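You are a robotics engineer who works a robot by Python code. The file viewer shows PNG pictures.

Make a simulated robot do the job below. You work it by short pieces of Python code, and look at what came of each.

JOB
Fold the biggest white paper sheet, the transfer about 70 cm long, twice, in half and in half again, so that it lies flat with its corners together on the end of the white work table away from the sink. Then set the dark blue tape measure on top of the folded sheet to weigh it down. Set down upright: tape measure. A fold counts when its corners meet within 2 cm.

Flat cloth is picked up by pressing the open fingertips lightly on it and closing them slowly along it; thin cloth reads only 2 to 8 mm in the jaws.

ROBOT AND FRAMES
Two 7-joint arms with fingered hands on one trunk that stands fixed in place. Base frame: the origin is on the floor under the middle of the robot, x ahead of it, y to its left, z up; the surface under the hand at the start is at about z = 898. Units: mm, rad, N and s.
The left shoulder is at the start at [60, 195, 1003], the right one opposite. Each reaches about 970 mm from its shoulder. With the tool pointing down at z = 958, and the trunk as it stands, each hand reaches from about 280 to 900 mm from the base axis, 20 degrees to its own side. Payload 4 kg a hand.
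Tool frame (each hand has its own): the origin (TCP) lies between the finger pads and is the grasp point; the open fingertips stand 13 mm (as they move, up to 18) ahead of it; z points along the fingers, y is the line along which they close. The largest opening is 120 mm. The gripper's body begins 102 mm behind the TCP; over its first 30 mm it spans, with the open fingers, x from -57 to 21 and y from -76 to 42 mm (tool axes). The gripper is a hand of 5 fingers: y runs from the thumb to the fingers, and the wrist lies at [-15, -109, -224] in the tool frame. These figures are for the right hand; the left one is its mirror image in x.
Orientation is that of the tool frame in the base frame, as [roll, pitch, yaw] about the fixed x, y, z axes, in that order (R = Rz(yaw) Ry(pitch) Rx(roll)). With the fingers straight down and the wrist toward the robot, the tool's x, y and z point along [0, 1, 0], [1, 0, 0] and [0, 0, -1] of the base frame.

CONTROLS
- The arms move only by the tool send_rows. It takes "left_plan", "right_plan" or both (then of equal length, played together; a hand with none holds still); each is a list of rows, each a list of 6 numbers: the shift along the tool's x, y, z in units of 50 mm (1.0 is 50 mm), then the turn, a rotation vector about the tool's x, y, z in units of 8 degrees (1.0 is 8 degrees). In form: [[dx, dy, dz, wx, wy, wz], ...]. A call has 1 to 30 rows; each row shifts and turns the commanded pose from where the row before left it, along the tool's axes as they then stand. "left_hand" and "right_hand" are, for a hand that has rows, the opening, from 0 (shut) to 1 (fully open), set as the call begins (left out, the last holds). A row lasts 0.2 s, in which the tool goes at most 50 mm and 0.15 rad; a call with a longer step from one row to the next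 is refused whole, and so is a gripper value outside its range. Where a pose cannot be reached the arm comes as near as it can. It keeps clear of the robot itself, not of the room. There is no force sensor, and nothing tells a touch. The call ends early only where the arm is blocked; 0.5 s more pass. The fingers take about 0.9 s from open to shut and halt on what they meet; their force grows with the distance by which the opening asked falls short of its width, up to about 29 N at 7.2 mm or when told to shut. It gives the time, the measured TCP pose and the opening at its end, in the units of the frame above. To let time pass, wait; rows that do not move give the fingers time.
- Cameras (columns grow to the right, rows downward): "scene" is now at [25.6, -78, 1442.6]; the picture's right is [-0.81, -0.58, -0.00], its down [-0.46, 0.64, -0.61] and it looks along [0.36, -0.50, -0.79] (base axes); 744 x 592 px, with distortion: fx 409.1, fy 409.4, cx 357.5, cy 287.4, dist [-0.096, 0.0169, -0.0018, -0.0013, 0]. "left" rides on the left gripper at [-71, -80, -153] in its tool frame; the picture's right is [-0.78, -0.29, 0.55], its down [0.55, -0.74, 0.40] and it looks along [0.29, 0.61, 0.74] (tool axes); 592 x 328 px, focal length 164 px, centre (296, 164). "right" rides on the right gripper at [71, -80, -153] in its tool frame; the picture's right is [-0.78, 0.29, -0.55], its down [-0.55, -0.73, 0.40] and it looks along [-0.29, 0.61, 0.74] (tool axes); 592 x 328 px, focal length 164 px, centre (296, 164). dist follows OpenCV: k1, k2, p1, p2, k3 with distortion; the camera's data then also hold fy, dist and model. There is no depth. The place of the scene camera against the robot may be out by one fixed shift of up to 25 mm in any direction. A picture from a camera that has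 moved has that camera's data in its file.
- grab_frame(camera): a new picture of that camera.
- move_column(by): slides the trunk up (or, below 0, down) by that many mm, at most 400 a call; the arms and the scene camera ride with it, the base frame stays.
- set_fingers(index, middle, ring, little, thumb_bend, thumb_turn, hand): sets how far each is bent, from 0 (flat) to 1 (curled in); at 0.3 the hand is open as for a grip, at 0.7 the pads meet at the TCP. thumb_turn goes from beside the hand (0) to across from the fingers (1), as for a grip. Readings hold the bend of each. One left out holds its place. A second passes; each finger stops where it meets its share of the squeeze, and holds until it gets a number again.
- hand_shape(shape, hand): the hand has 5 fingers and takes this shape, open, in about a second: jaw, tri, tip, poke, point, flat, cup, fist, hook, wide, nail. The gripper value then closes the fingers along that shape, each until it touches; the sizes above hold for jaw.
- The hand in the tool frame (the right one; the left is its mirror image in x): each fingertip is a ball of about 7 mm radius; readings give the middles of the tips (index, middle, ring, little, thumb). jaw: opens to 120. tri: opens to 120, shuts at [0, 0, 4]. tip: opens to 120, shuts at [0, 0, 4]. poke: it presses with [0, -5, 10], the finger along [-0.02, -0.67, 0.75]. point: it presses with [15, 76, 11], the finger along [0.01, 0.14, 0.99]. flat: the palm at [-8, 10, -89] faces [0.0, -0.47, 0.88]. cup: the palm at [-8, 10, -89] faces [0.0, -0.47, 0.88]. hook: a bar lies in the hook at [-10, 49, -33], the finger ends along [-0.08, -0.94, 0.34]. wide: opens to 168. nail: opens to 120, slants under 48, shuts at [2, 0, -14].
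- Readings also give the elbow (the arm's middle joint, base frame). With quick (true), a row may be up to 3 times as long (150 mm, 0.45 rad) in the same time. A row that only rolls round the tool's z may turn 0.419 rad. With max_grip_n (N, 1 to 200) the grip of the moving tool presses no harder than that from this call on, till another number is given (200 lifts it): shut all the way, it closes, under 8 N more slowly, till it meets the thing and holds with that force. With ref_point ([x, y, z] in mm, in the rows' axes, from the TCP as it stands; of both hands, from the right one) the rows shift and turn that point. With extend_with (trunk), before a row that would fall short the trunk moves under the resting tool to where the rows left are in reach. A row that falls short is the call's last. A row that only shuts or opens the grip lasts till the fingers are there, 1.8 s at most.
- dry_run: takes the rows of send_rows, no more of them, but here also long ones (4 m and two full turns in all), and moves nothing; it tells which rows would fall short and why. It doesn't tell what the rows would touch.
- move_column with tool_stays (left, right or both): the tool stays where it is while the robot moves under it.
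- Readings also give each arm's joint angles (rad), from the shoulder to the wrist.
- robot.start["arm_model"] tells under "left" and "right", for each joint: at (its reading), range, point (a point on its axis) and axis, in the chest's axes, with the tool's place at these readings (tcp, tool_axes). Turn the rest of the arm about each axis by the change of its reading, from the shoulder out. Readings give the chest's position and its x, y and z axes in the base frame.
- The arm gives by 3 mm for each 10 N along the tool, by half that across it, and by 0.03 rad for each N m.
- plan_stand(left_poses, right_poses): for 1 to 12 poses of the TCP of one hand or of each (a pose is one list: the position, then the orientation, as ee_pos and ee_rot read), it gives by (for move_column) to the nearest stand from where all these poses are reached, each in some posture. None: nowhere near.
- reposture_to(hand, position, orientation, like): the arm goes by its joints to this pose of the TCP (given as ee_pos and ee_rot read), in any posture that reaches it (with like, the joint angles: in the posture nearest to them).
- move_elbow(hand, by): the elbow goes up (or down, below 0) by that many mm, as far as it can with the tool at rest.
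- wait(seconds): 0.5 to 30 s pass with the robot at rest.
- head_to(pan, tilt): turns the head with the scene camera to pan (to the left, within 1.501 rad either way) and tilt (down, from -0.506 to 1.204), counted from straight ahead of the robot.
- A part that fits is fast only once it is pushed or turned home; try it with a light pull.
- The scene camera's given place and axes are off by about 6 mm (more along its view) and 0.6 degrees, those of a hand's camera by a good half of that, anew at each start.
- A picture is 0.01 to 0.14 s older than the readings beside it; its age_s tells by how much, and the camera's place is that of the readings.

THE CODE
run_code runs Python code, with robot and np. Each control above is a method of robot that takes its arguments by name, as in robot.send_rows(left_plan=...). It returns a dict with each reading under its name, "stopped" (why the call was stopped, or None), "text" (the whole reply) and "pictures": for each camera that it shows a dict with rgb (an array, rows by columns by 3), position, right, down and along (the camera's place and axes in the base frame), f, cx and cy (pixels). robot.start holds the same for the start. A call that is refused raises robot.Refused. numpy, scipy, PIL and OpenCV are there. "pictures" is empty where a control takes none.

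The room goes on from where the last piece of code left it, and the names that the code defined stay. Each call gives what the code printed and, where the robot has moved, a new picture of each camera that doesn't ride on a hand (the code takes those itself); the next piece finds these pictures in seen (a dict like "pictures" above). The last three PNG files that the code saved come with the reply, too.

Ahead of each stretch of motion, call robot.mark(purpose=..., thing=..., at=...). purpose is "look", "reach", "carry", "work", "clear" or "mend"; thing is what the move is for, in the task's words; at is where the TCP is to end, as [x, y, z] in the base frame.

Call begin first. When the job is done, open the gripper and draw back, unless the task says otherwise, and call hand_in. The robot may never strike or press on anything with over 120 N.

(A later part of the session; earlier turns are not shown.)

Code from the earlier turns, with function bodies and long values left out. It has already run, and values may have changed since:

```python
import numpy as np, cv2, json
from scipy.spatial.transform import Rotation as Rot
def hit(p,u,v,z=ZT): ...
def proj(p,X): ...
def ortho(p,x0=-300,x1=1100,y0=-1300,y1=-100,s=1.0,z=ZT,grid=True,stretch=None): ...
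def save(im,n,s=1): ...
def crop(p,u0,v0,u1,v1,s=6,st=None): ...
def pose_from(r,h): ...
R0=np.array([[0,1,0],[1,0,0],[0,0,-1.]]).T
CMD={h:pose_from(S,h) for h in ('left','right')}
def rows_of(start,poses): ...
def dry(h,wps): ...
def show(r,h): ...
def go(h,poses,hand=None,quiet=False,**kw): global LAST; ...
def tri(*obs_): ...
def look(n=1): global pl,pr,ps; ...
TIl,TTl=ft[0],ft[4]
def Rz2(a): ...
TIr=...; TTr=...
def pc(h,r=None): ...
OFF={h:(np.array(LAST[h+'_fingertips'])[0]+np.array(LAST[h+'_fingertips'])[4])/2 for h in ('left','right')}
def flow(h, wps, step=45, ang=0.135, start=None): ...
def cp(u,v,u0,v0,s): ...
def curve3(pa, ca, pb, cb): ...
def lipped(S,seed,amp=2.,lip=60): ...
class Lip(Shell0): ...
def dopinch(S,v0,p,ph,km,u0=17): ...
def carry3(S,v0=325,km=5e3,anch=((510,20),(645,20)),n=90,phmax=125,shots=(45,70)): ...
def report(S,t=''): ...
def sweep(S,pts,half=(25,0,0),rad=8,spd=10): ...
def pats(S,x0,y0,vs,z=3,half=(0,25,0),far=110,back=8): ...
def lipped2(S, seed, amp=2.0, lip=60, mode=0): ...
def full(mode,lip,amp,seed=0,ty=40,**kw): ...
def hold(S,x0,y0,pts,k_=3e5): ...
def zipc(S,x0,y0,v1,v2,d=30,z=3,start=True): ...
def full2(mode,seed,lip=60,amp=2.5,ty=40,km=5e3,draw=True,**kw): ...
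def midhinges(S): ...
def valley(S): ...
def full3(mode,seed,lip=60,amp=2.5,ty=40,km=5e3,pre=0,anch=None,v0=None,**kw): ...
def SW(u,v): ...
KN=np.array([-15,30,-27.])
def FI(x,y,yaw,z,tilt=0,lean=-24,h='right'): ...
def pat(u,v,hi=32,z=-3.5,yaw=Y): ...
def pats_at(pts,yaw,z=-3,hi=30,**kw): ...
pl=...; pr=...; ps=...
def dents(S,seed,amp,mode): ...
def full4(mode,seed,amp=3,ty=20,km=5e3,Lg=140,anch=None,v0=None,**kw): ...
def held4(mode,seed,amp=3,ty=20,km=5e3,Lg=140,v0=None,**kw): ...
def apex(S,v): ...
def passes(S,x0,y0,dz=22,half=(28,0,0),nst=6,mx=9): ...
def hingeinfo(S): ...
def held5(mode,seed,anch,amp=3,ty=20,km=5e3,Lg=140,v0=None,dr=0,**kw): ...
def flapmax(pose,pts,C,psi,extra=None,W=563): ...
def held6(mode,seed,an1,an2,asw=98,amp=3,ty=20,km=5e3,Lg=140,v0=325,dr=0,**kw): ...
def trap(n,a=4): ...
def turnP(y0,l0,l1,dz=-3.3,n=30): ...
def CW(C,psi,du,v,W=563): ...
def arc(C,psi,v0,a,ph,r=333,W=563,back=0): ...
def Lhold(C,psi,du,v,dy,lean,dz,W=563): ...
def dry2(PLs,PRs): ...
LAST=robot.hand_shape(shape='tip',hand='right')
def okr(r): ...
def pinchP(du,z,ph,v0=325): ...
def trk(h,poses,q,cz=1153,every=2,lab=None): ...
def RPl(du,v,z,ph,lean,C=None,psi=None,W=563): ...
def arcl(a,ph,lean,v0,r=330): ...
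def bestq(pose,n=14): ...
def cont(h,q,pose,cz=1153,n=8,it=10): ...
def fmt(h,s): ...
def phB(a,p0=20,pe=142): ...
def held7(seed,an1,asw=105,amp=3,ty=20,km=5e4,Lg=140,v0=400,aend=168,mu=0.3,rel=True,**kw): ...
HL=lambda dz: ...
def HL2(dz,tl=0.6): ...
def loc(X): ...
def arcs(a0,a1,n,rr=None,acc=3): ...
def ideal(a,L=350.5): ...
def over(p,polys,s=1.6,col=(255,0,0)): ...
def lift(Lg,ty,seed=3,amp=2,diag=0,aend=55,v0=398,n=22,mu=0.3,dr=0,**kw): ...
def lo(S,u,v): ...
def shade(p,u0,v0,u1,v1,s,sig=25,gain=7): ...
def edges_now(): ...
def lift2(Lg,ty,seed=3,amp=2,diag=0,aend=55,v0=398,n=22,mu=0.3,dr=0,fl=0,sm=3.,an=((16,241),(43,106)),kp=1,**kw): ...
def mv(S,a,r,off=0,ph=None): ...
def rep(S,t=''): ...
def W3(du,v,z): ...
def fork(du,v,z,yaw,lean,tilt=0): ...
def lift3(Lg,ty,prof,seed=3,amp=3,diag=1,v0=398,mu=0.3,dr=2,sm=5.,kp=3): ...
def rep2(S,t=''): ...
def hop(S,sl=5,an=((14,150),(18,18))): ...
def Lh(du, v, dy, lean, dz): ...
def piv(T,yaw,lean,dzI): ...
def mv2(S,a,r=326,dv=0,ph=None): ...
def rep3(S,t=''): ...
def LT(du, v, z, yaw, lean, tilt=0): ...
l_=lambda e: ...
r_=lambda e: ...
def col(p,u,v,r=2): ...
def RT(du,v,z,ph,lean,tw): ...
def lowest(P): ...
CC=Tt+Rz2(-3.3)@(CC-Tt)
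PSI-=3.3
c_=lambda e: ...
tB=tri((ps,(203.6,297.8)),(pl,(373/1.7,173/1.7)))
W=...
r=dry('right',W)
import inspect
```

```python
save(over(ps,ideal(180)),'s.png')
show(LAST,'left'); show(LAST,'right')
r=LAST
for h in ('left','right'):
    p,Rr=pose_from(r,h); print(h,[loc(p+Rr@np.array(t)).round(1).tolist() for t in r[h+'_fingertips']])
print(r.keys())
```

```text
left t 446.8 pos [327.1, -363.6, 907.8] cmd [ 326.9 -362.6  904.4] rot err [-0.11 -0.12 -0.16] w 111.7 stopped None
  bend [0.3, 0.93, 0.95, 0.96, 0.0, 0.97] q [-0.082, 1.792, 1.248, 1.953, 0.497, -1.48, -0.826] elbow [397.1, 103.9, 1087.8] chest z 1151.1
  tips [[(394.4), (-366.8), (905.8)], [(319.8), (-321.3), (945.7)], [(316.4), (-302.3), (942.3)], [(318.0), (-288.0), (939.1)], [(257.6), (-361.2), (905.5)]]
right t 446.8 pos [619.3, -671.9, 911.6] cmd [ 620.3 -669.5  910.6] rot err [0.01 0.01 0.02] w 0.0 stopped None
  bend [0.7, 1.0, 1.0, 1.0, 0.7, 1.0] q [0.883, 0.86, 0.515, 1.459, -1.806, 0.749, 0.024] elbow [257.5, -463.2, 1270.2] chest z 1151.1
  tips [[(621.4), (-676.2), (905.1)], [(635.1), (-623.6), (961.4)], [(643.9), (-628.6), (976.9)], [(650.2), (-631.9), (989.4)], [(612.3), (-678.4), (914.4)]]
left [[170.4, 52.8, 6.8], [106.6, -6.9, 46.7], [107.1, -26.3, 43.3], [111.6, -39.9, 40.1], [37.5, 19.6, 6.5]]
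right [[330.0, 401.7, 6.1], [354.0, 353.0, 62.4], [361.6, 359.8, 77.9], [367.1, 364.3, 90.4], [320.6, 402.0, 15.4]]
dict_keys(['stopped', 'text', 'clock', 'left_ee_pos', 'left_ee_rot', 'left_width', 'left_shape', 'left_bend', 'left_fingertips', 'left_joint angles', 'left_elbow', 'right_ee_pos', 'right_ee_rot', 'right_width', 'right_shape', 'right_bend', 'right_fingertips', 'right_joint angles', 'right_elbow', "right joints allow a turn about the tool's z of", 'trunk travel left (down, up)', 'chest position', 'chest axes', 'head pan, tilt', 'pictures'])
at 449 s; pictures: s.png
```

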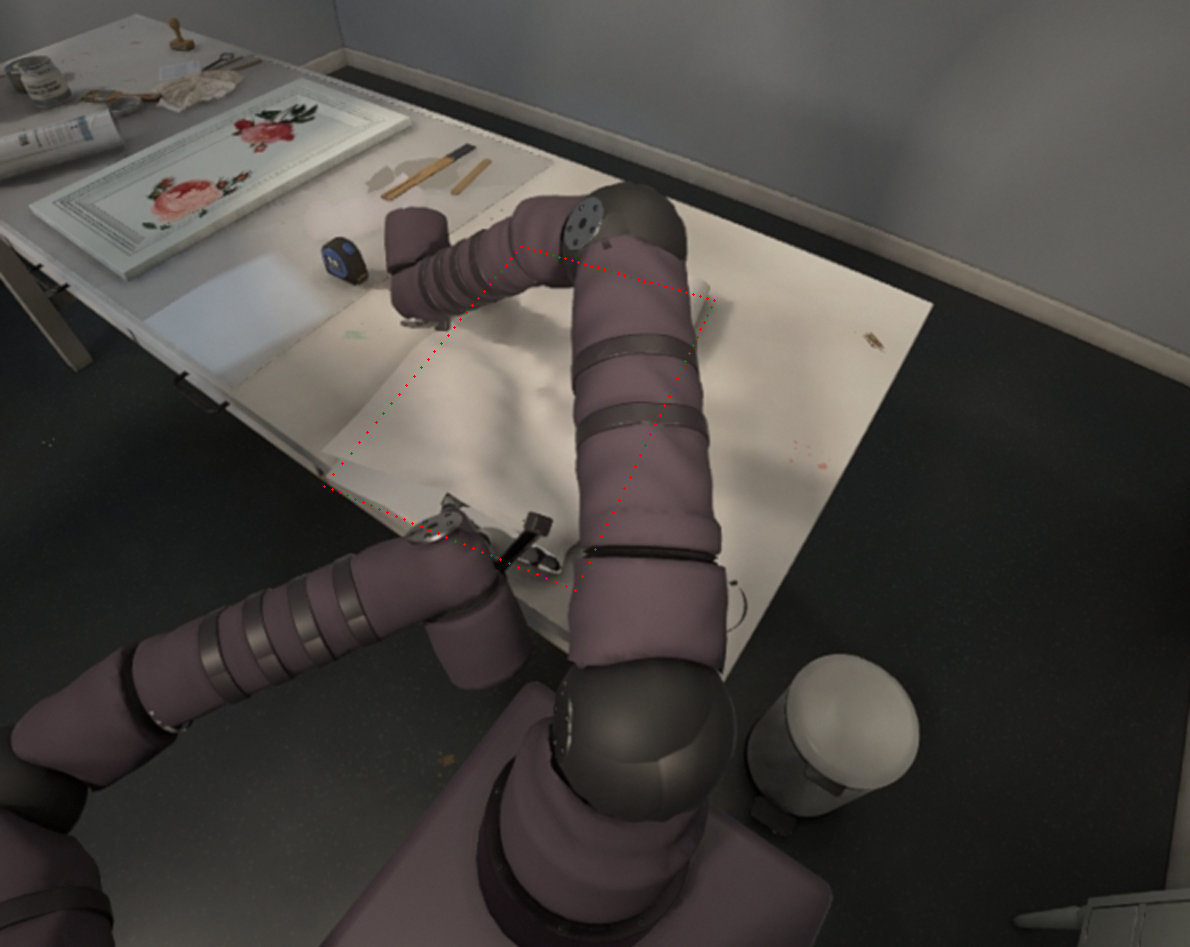

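```python
p0,o0=CMD['left']
dv=np.r_[Rz2(PSI)@[0,1],0]; du_=np.r_[Rz2(PSI)@[1,0],0]
P=[(p0+[0,0,5],o0),(p0+[0,0,9]+du_*2+dv*4,o0),(p0+[0,0,11]+du_*5+dv*16,o0),(p0+[0,0,11]+du_*8+dv*34,o0),(p0+[0,0,11]+du_*10+dv*54,o0),(p0+[0,0,14]+du_*10+dv*72,o0),(p0+[0,0,28]+du_*10+dv*84,o0),(p0+[0,0,50]+du_*10+dv*86,o0),(p0+[0,0,66]+du_*10+dv*80,o0)]
r=dry('left',P)
if okr(r):
    robot.mark(purpose='clear',thing='paper sheet (left fingers out of the fold)',at=P[-1][0].round().tolist())
    go('left',P); look(1); save(over(ps,ideal(180)),'s.png')
```

```text
every row is in reach
left fingertips at the last pose, as now bent (base frame): [[388.0, -286.0, 969.0], [313.0, -240.0, 1008.0], [311.0, -221.0, 1006.0], [311.0, -207.0, 1003.0], [251.0, -280.0, 969.0]]
left t 454.1 pos [319.7, -280.7, 970.5] cmd [ 320.4 -282.2  970.4] rot err [-0.35 -0.11 -0.25] w 113.9 stopped None
  bend [0.3, 0.93, 0.95, 0.96, 0.2, 0.97] q [0.066, 1.644, 1.349, 2.222, 0.648, -1.585, -0.827] elbow [411.5, 171.0, 1124.3] chest z 1153.2
  tips [[(386.9), (-284.3), (967.6)], [(312.2), (-238.5), (1008.4)], [(308.6), (-219.4), (1005.0)], [(310.3), (-205.1), (1001.8)], [(252.6), (-279.7), (968.4)]]
at 454 s; pictures: scene, h.png, s.png
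```

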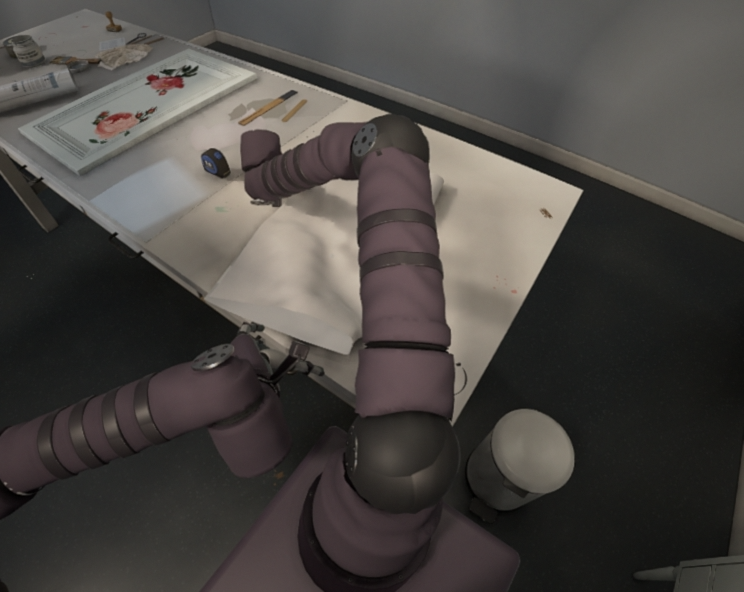

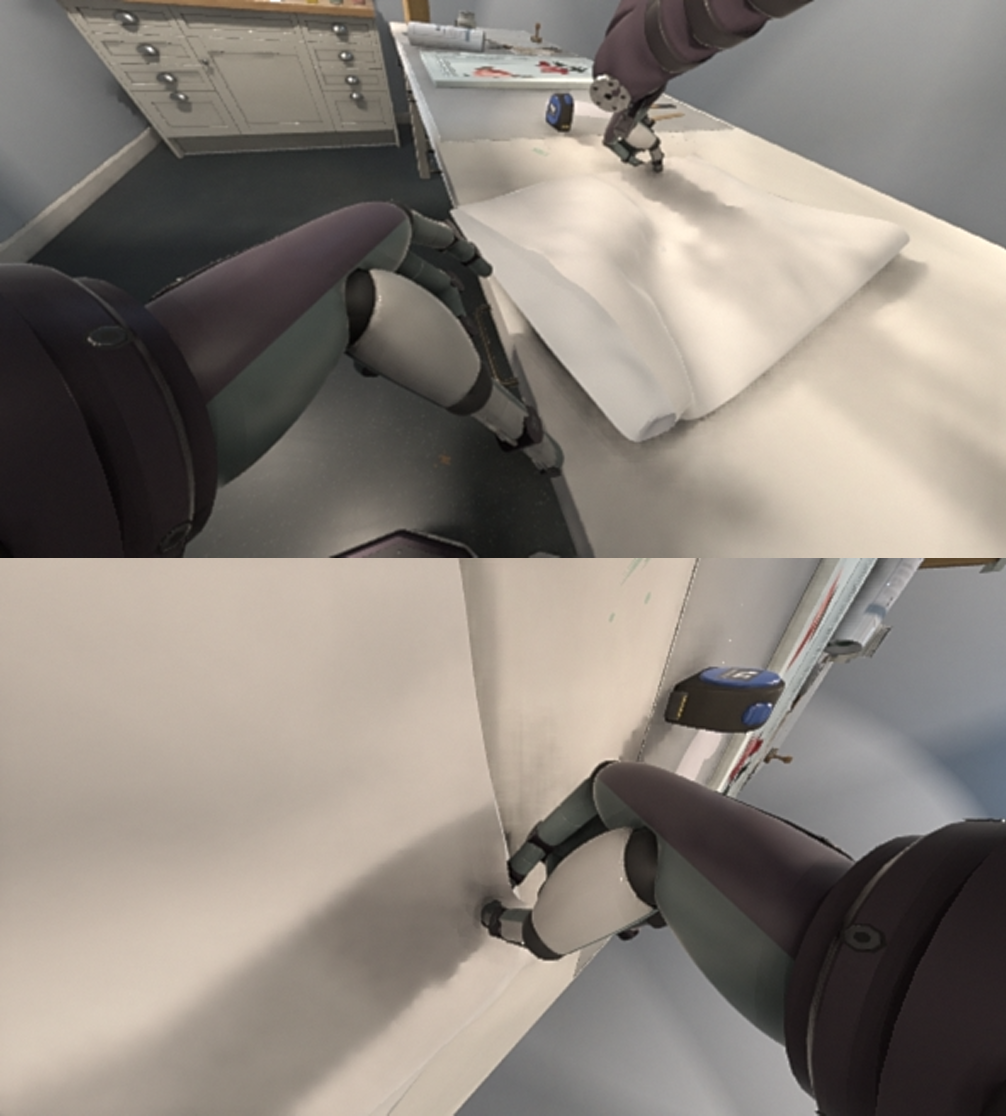

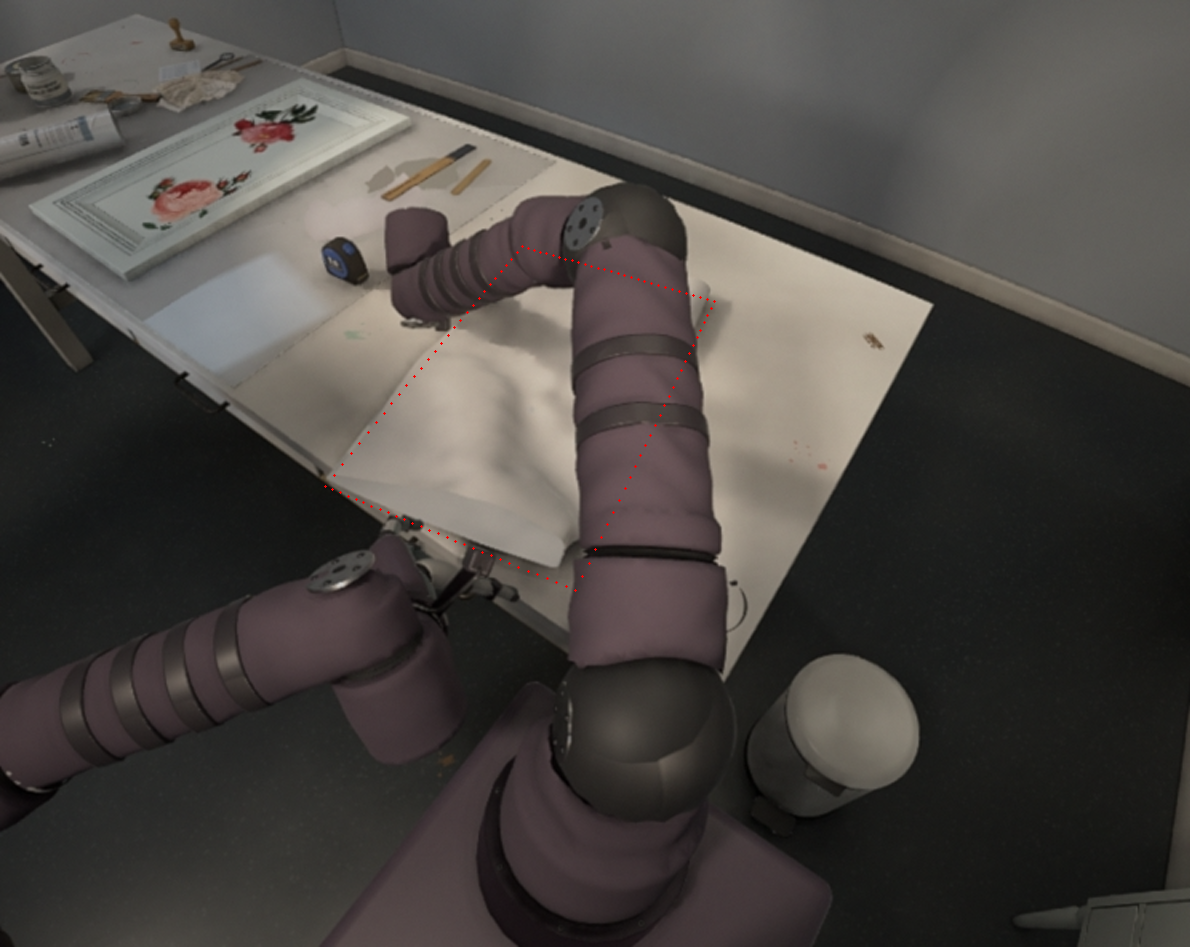

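```python
look(4)
save(crop(pl,255,80,545,270,5,(110,230)),'a.png')
save(crop(ps,195,260,375,370,7,(90,200)),'b.png')
```

```text
at 457 s; pictures: h.png, a.png, b.png
```

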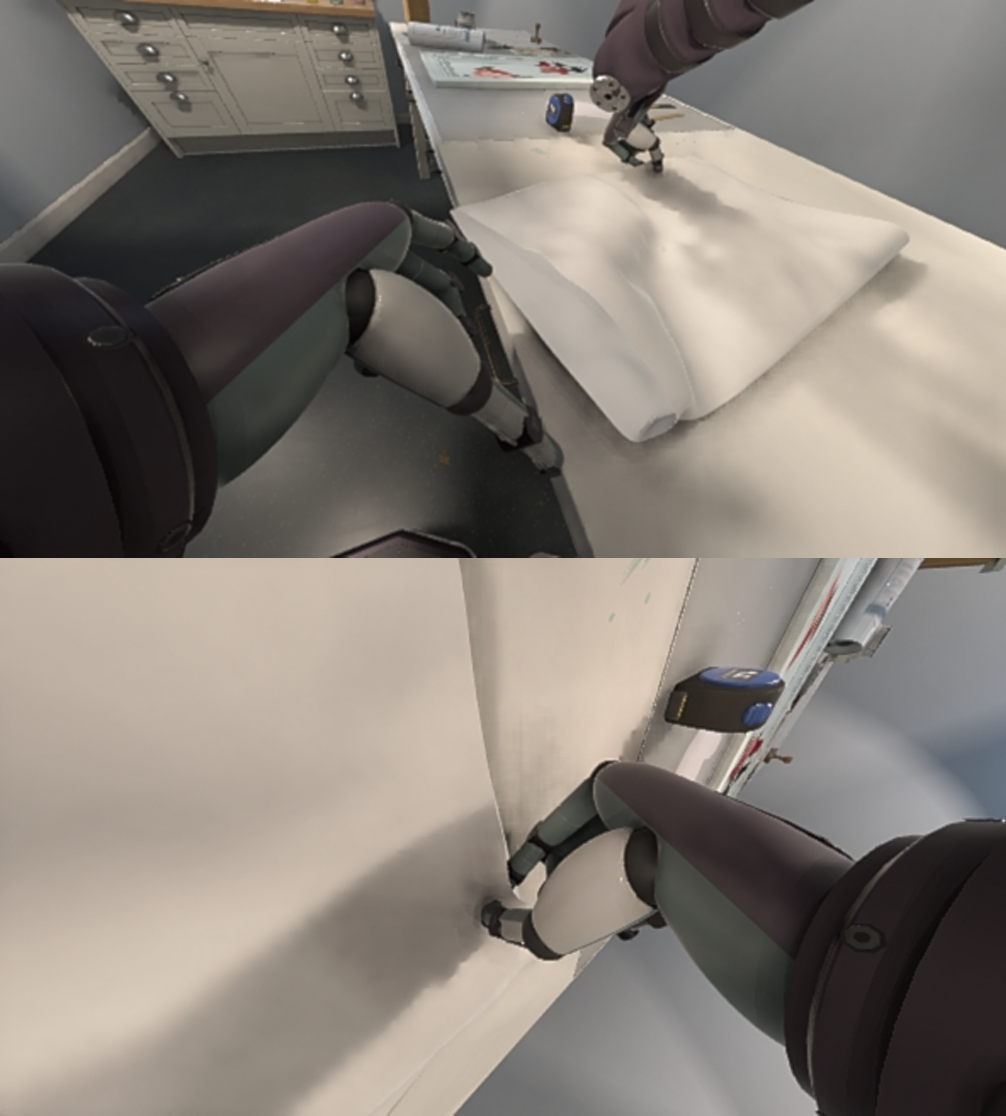

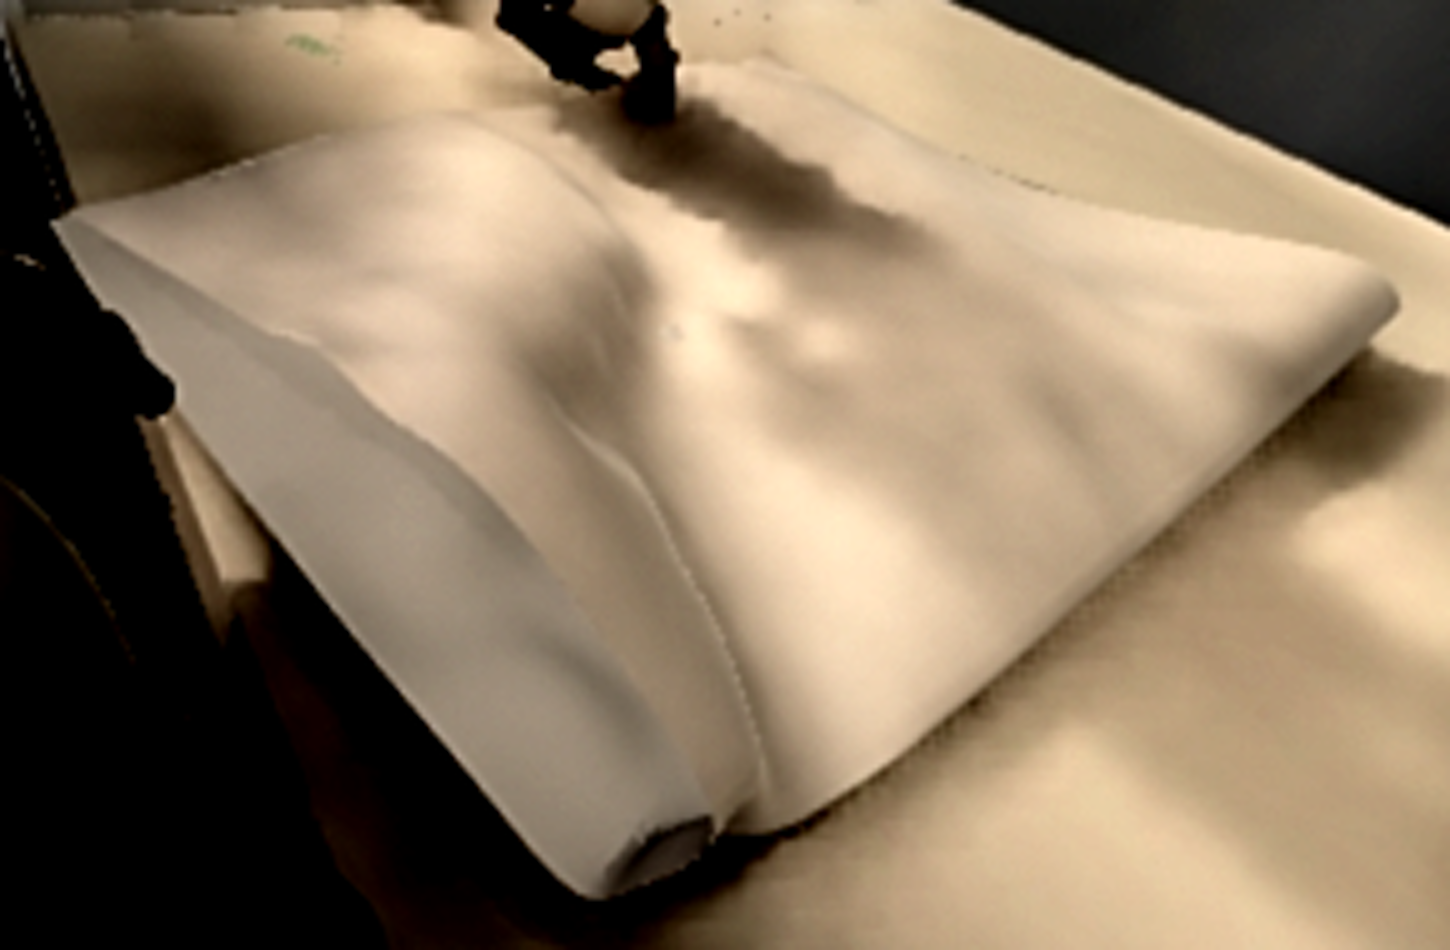

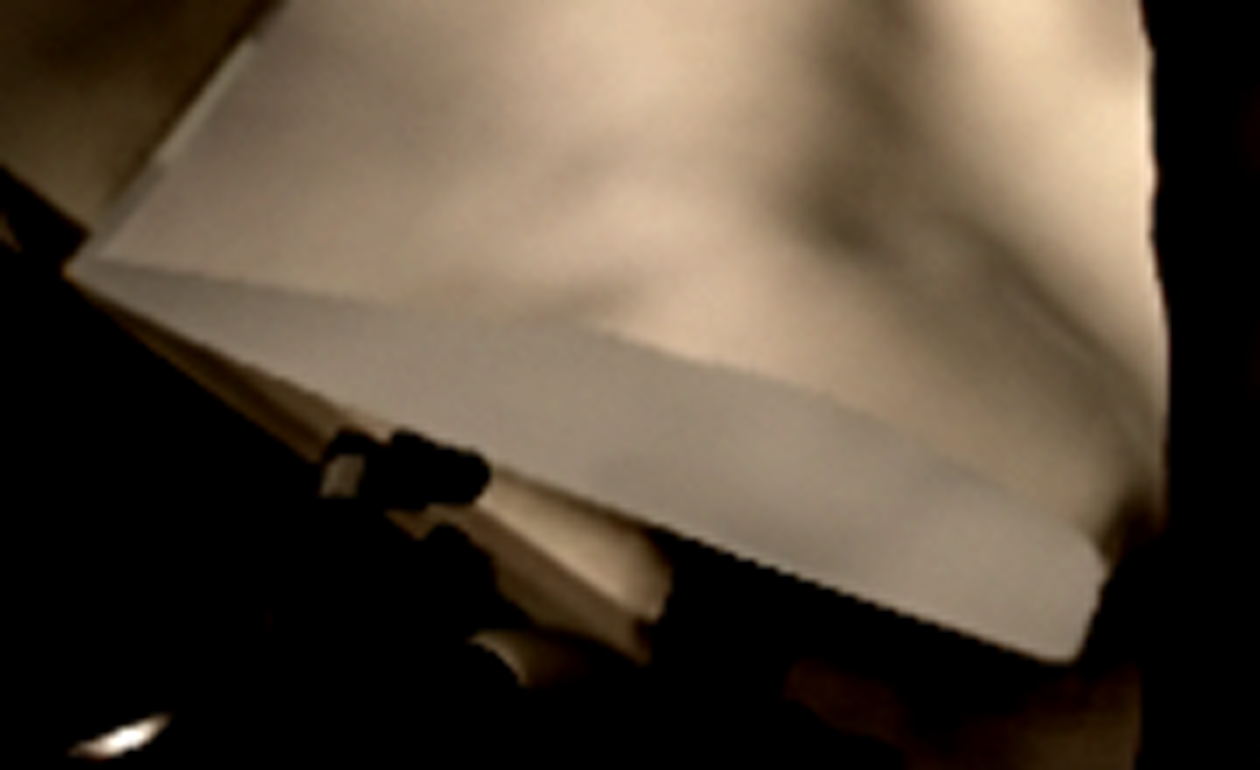

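```python
a=lambda u,v: (pl,cp(u,v,255,80,5)); b=lambda u,v:(ps,cp(u,v,195,260,7))
for n,ua,ub in [('B',(52,221),(66,270)),('A',(72,213),(100,259)),('bend lo',(595,897),(1072,660)),('bend hi',(712,822),(1103,560))]:
    X,e=tri(a(*ua),b(*ub)); print(n,X,loc(X).round(1),e)
```

```text
B [ 560.7 -285.8  907.9] [349.7   7.2   8.9] [[0.2, -0.1], [-0.2, 0.3]]
A [ 546.8 -291.7  919.8] [334.9  10.1  20.8] [[-0.2, 0.1], [0.1, -0.2]]
bend lo [ 246.1 -353.9  919.3] [27.8 10.1 20.3] [[-0.5, 0.7], [0.1, -0.5]]
bend hi [ 247.7 -368.7  951.2] [26.4 24.9 52.2] [[-0.6, 2.2], [-0.3, -1.3]]
at 457 s; pictures: none, as the robot has not moved
```

```python
A_=lambda L:[cp(u,v,255,80,5) for u,v in L]; B_=lambda L:[cp(u,v,195,260,7) for u,v in L]
flapL=A_([(72,213),(170,275),(265,328),(330,358),(400,420),(470,478),(540,560),(600,640),(660,730),(712,822)])
flapS=B_([(100,259),(250,283),(400,310),(560,323),(700,365),(830,395),(950,460),(1050,520),(1103,560)])
for X in curve3(pl,flapL,ps,flapS): print(loc(X[:3]).round(),X[3].round(1))
print()
baseL=A_([(52,221),(100,305),(200,440),(300,565),(400,685),(500,800),(560,880),(595,897)])
baseS=B_([(66,270),(200,340),(350,410),(500,465),(650,522),(850,595),(1030,658),(1072,660)])
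for X in curve3(pl,baseL,ps,baseS): print(loc(X[:3]).round(),X[3].round(1))
print(loc(np.array(pl['position'])),loc(np.array(ps['position'])))
save(crop(pl,340,170,440,270,10,(110,230)),'a.png')
```

```text
[329.   8.  25.] 0.0
[252.  15.  44.] 0.1
[198.  20.  59.] 0.0
[162.  16.  78.] 0.1
[134.  18.  80.] 0.1
[111.  22.  79.] 0.1
[87. 25. 73.] 0.1
[66. 22. 73.] 0.0
[46. 20. 70.] 0.0
[28. 18. 65.] 0.1

[258. -27.  75.] 0.3
[317.  15. -20.] 0.8
[225.  18. -22.] 0.0
[144.   8.   4.] 0.0
[89. -3. 32.] 0.0
[ 53. -14.  58.] 0.0
[35.  8. 17.] 0.0
[ 32. -32.  98.] 0.0
[  40.2275 -107.2496  231.195 ] [-123.3627 -308.5315  682.4267]
at 457 s; pictures: a.png
```

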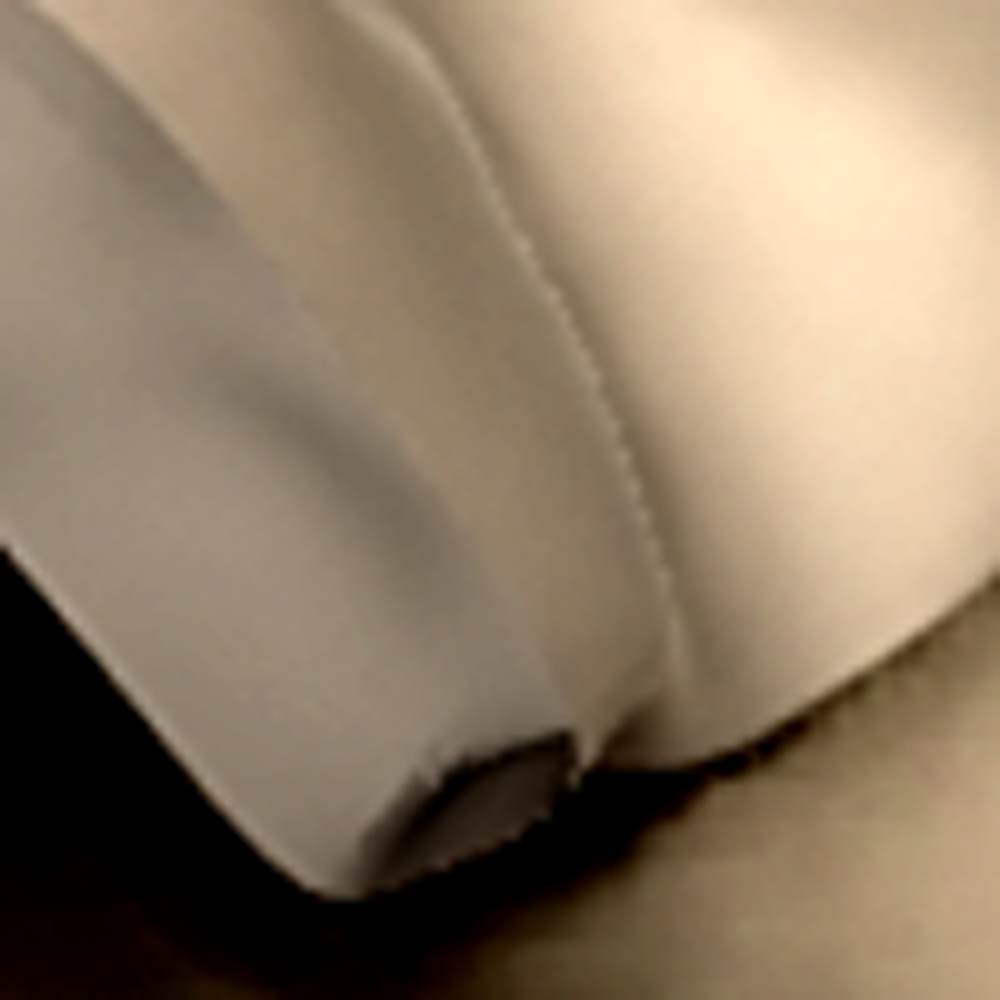

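```python
def tst(h,wps):
    r=robot.dry_run(**{h+'_plan':rows_of(CMD[h],[w[:2] for w in wps])}); return ' | '.join(l for l in r['text'].split('\n') if 'fingertips at' not in l)
p0,o0=CMD['left']
for lean in (30,40,50):
  for dy in (0,-20,-40):
    W=[(p0+[0,0,35],o0),Lh(110,32,dy,lean,100),Lh(110,32,dy,lean,0),Lh(55,30,dy,lean,0),Lh(12,25,dy,lean,0),Lh(12,70,dy,lean,0),Lh(12,115,dy,lean,0)]
    print(lean,dy,tst('left',W)[:420])
```

```text
30 0 every row is in reach
30 -20 every row is in reach
30 -40 every row is in reach
40 0 every row is in reach
40 -20 every row is in reach
40 -40 every row is in reach
50 0 every row is in reach
50 -20 every row is in reach
50 -40 every row is in reach
at 459 s; pictures: scene
```

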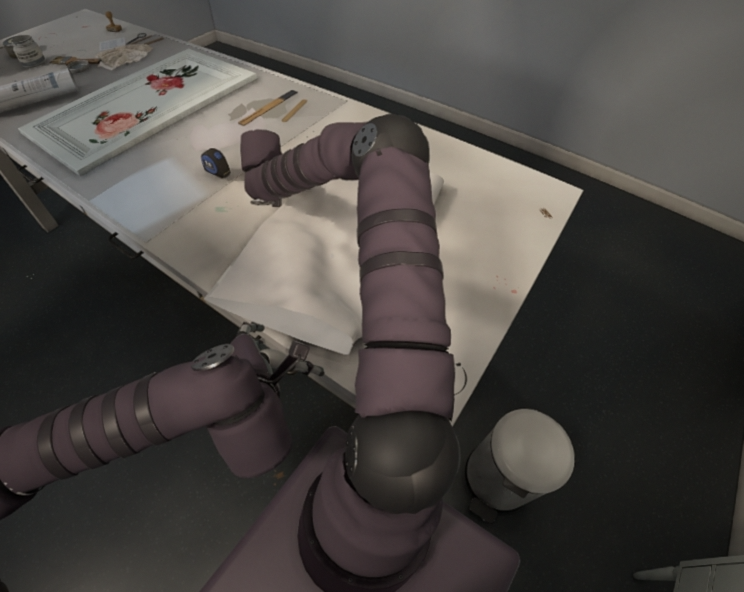

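```python
p0,o0=CMD['left']
mid=Lh(112,20,-35,38,112)
P=flow('left',[(p0+[0,0,32],o0@Rot.from_euler('z',0).as_matrix()),mid,Lh(110,44,0,35,88)],42,0.135)
P+=[Lh(110,v,0,35,z) for v,z in ((42,66),(36,48),(31,32),(29,18),(28,8),(28,2),(28,-1.5),(28,-1.5))]
for p,o in P: print(loc(p+o@TTl).round(),loc(p+o@TIl).round())
r=dry('left',P)
if okr(r):
    robot.mark(purpose='work',thing='paper sheet (press the first fold flat)',at=P[-1][0].round().tolist())
    go('left',P); look(1); save(over(ps,ideal(180)),'s.png')
```

```text
[ 52. -57. 103.] [181. -20. 103.]
[ 61. -44. 106.] [185.   9. 106.]
[ 72. -30. 109.] [187.  38. 109.]
[ 83. -17. 112.] [188.  67. 112.]
[ 95.  -2. 115.] [188.  94. 115.]
[108.  13. 118.] [188. 121. 118.]
[112.  21. 116.] [177. 139. 116.]
[112.  25. 111.] [161. 150. 111.]
[111.  30. 106.] [143. 161. 106.]
[111.  37. 101.] [126. 170. 101.]
[111.  44.  96.] [109. 178.  96.]
[111.  42.  74.] [109. 176.  74.]
[111.  36.  56.] [109. 170.  56.]
[111.  31.  40.] [109. 165.  40.]
[111.  29.  26.] [109. 163.  26.]
[111.  28.  16.] [109. 162.  16.]
[111.  28.  10.] [109. 162.  10.]
[111.  28.   6.] [109. 162.   6.]
[111.  28.   6.] [109. 162.   6.]
every row is in reach
left fingertips at the last pose, as now bent (base frame): [[358.0, -485.0, 905.0], [383.0, -403.0, 949.0], [400.0, -396.0, 948.0], [415.0, -393.0, 946.0], [332.0, -354.0, 905.0]]
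left t 467.0 pos [347.4, -418.8, 908.2] cmd [ 345.5 -419.5  906.7] rot err [ 0.02  0.32 -0.03] w 110.6 stopped None
  bend [0.3, 0.93, 0.95, 0.96, 0.37, 0.96] q [-0.815, 1.332, 0.133, 1.101, 0.696, 0.707, -0.801] elbow [299.6, -33.3, 1285.1] chest z 1151.7
  tips [[(358.7), (-485.1), (905.0)], [(383.3), (-403.1), (949.9)], [(401.4), (-395.5), (948.3)], [(416.0), (-394.0), (946.5)], [(334.1), (-353.1), (906.1)]]
at 467 s; pictures: scene, h.png, s.png
```

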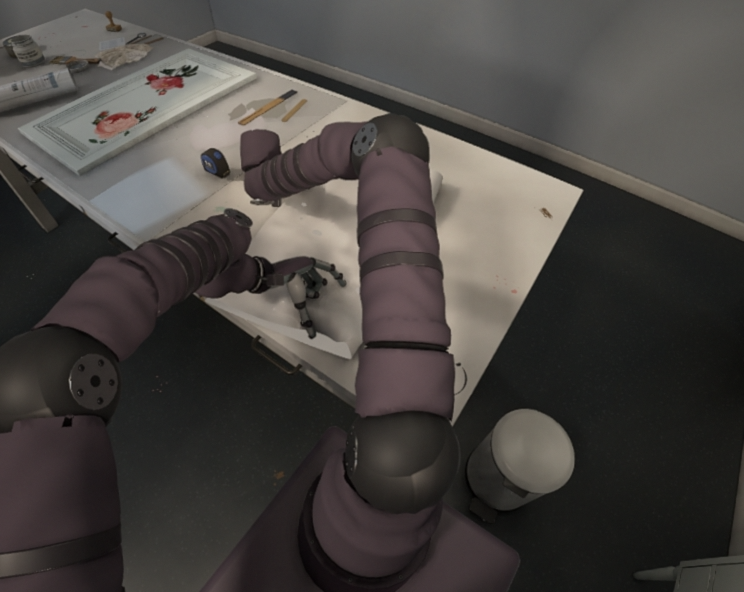

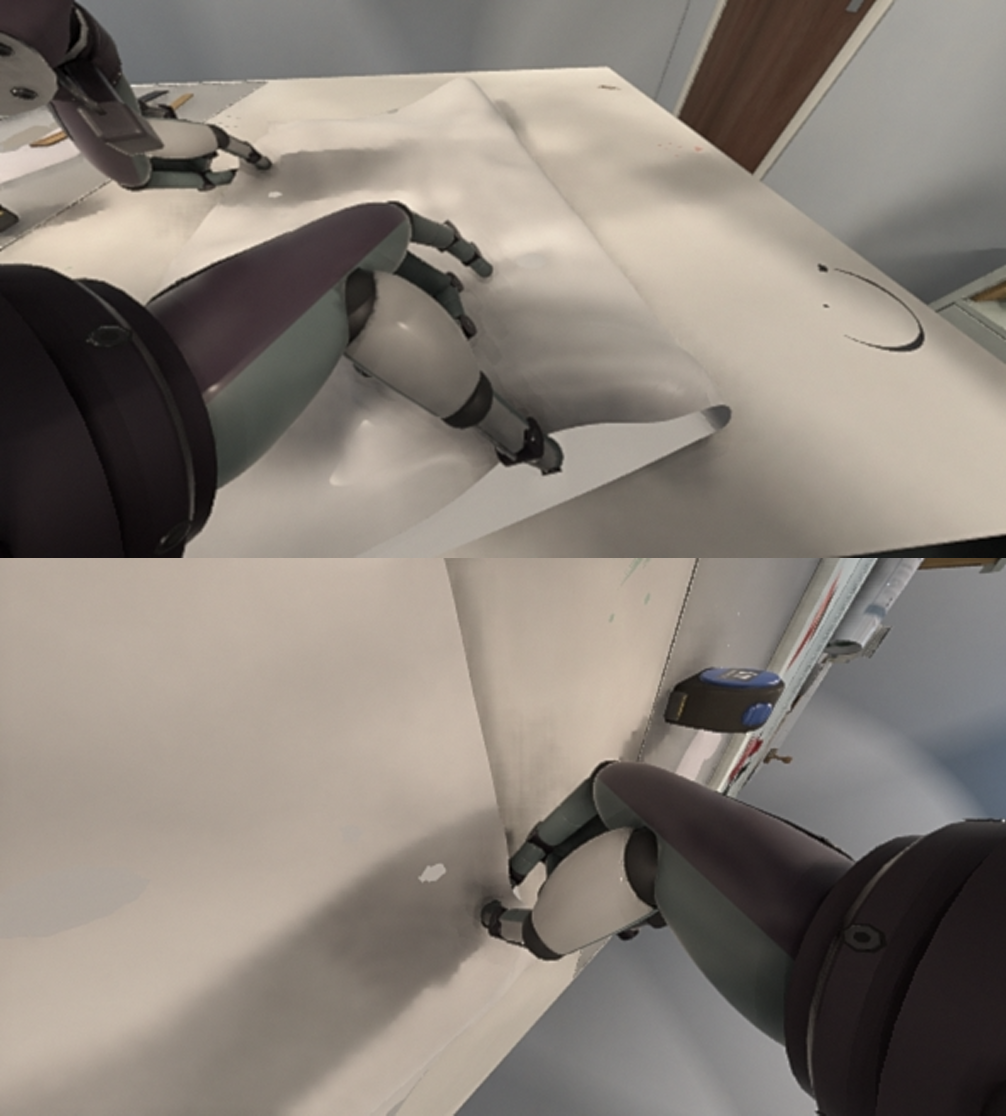

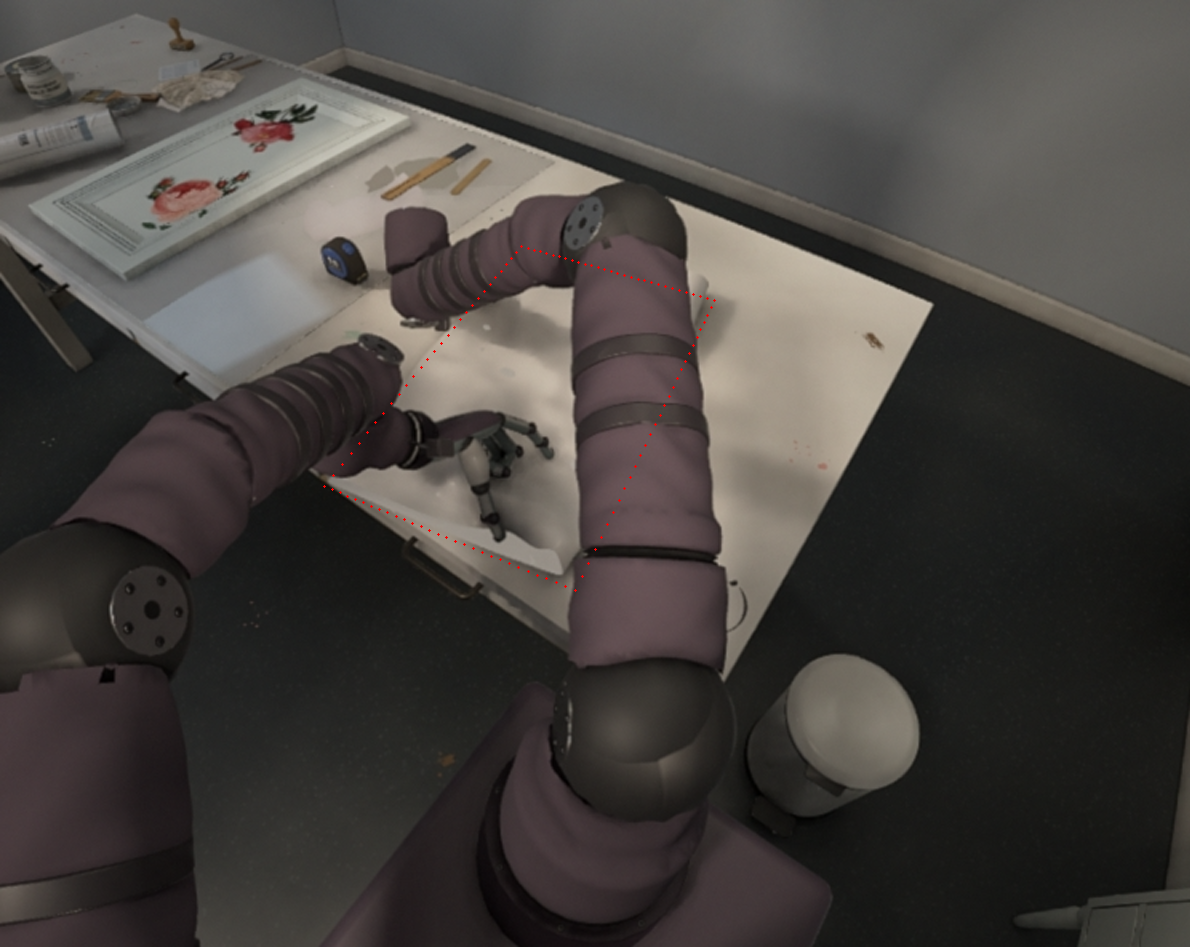

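```python
look(4)
save(crop(pl,170,150,450,328,5,(90,210)),'a.png')
save(crop(ps,195,260,375,370,7,(60,190)),'b.png')
save(crop(pl,90,30,400,170,4,(110,225)),'c.png')
```

```text
at 468 s; pictures: a.png, b.png, c.png
```

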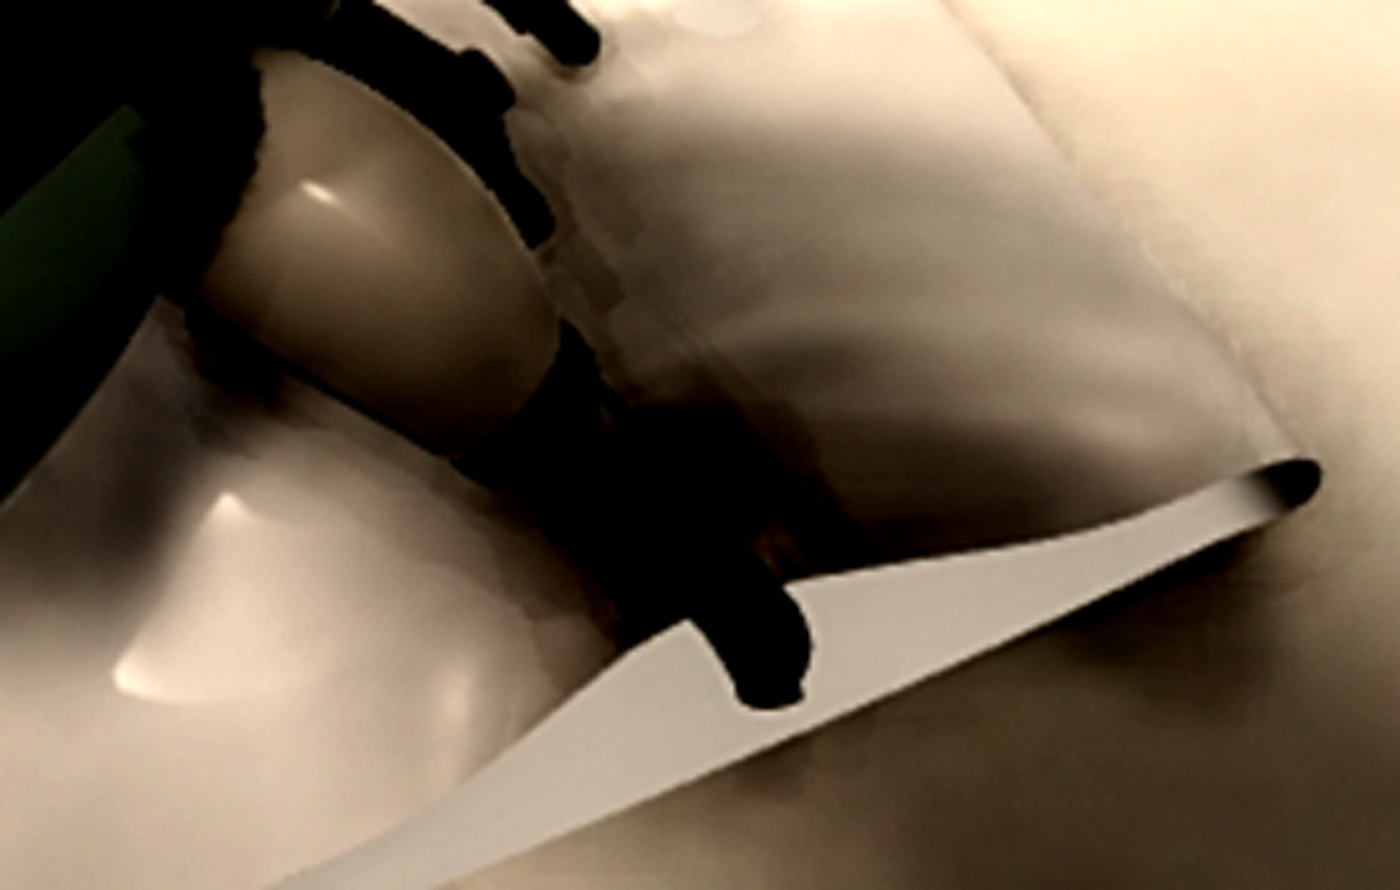

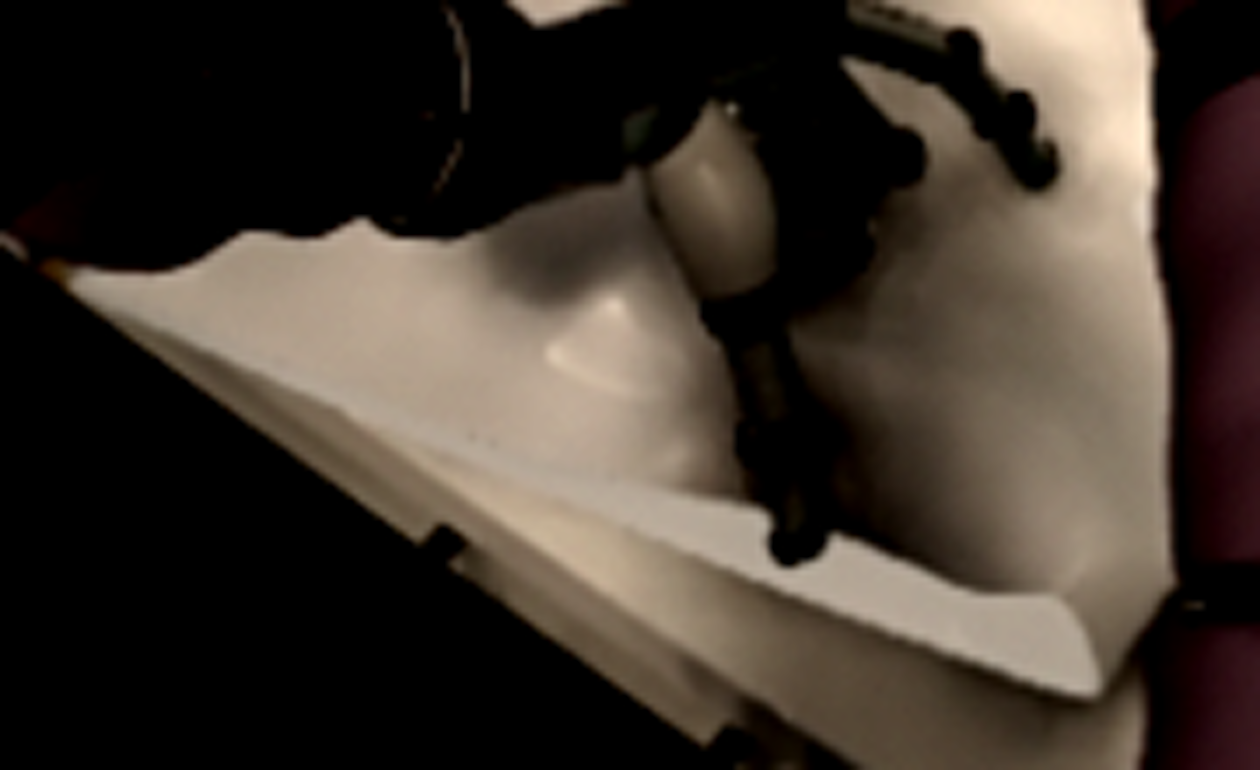

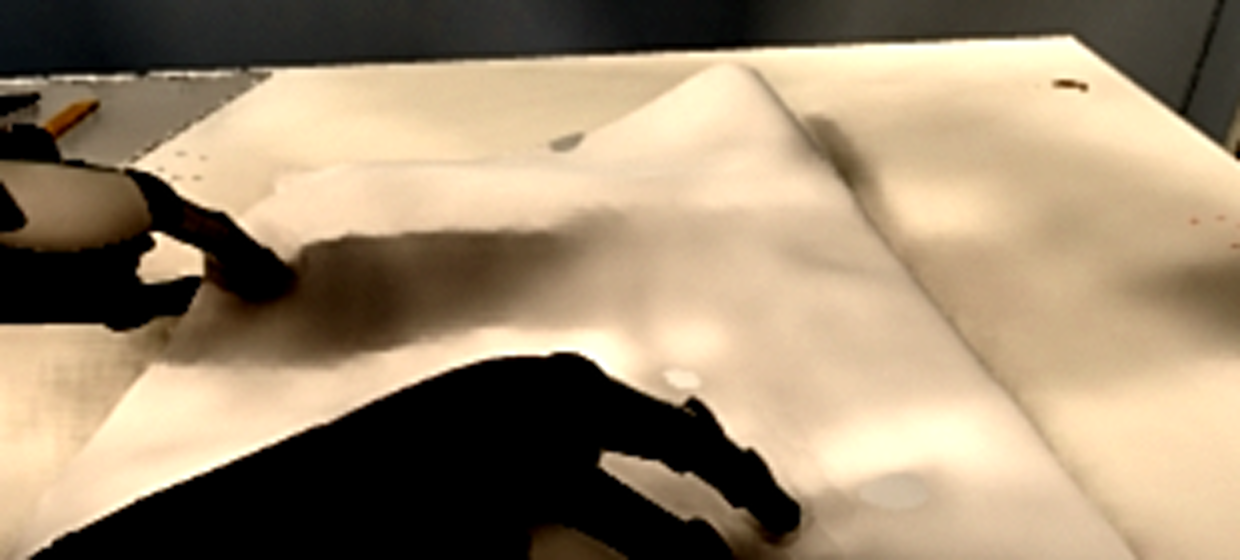

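```python
a=lambda u,v: (pl,cp(u,v,170,150,5)); b=lambda u,v:(ps,cp(u,v,195,260,7)); c=lambda u,v:(pl,cp(u,v,90,30,4))
for n,ua,ub in [('bend lo',(1290,510),(1098,692)),('bend hi',(1300,460),(1055,598)),('spot1',(230,497),(616,300)),('spot2',(120,680),(550,352))]:
    X,e=tri(a(*ua),b(*ub)); print(n,X,loc(X).round(1),e)
print('fold silhouette',[loc(hit(pl,*a(*u)[1],903)).round().tolist() for u in [(1230,340),(1120,215),(1020,85),(950,0)]],[loc(hit(pl,*c(*u)[1],903)).round().tolist() for u in [(1140,555),(1010,395),(915,275),(850,185)]])
print('base edge',[loc(hit(pl,*a(*u)[1],900)).round().tolist() for u in [(1100,600),(800,735),(600,820),(440,885)]])
print('base edge S',[loc(hit(ps,*b(*u)[1],900)).round().tolist() for u in [(70,285),(300,390),(500,480),(750,580),(950,660)]])
print('flap edge',[loc(hit(pl,*a(*u)[1],910)).round().tolist() for u in [(1150,512),(1000,548),(790,585),(690,622),(520,740),(400,820),(270,885)]])
print('right edge',[loc(hit(pl,*c(*u)[1],903)).round().tolist() for u in [(20,530),(100,430),(150,362),(245,215),(280,185)]])
A_=lambda L:[cp(u,v,170,150,5) for u,v in L]; B_=lambda L:[cp(u,v,195,260,7) for u,v in L]
for X in curve3(pl,A_([(1250,472),(1150,512),(1000,548),(790,585),(690,622),(520,740),(400,820),(270,885)]),ps,B_([(70,275),(300,375),(480,445),(600,475),(765,510),(835,535),(900,562),(980,595),(1055,598)])): print(loc(X[:3]).round(),X[3].round(1))
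```

```text
bend lo [ 237.9 -354.2  908.5] [19.7  8.7  9.5] [[-0.0, -0.1], [-0.0, 0.0]]
bend hi [ 253.5 -356.3  938.2] [34.6 13.9 39.2] [[-0.2, -1.0], [-0.3, 0.3]]
spot1 [ 431.3 -378.3  896.5] [204.2  71.5  -2.5] [[1.4, -1.1], [-0.7, -0.0]]
spot2 [ 433.  -349.3  907.6] [211.8  43.5   8.6] [[8.0, -2.4], [-2.4, -1.4]]
fold silhouette [[2.0, 38.0, 4.0], [4.0, 70.0, 4.0], [3.0, 112.0, 4.0], [3.0, 146.0, 4.0]] [[3.0, 109.0, 4.0], [4.0, 199.0, 4.0], [3.0, 306.0, 4.0], [-2.0, 428.0, 4.0]]
base edge [[57.0, 7.0, 1.0], [115.0, 5.0, 1.0], [149.0, 5.0, 1.0], [173.0, 5.0, 1.0]]
base edge S [[350.0, 8.0, 1.0], [268.0, 5.0, 1.0], [200.0, 4.0, 1.0], [121.0, 5.0, 1.0], [61.0, 5.0, 1.0]]
flap edge [[45.0, 16.0, 11.0], [73.0, 18.0, 11.0], [110.0, 24.0, 11.0], [128.0, 24.0, 11.0], [157.0, 17.0, 11.0], [176.0, 14.0, 11.0], [194.0, 12.0, 11.0]]
right edge [[367.0, 235.0, 4.0], [363.0, 290.0, 4.0], [360.0, 339.0, 4.0], [361.0, 502.0, 4.0], [351.0, 546.0, 4.0]]
[41. 14. 35.] 0.0
[54. 15. 26.] 0.1
[76. 18. 18.] 0.1
[109.  25.   5.] 0.1
[127.  25.   3.] 0.1
[158.  18.   5.] 0.2
[177.  14.   6.] 0.1
[197.  12.   3.] 0.1
at 468 s; pictures: none, as the robot has not moved
```

```python
p,Rr=pose_from(LAST,'left'); T=[p+Rr@np.array(t) for t in LAST['left_fingertips']]
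for t in (T[0],T[4]):
    print(loc(t).round(1),(proj(pl,t)[0]+0.5-[170,150])*5-0.5,(proj(ps,t)[0]+0.5-[195,260])*7-0.5)
print(loc(np.array(pl['position'])))
X,e=tri(a(770,670),b(797,538)); print(loc(X),e)
X,e=tri(a(572,40),b(1033,165)); print(loc(X),e)
save(crop(pl,270,220,370,300,12,(20,200)),'a.png')
```

```text
[111.4 161.4   6. ] [577.7563  40.0593] [1029.0737  164.4804]
[114.2  27.1   7.1] [755.4926 577.5103] [810.3808 512.7326]
[140.824    6.7377 172.0096]
[115.2542  16.3257   7.5   ] [[1.0, -3.6], [-1.3, 0.6]]
[112.0828 165.2774   1.6   ] [[0.2, 0.3], [-0.0, -0.3]]
at 468 s; pictures: a.png
```

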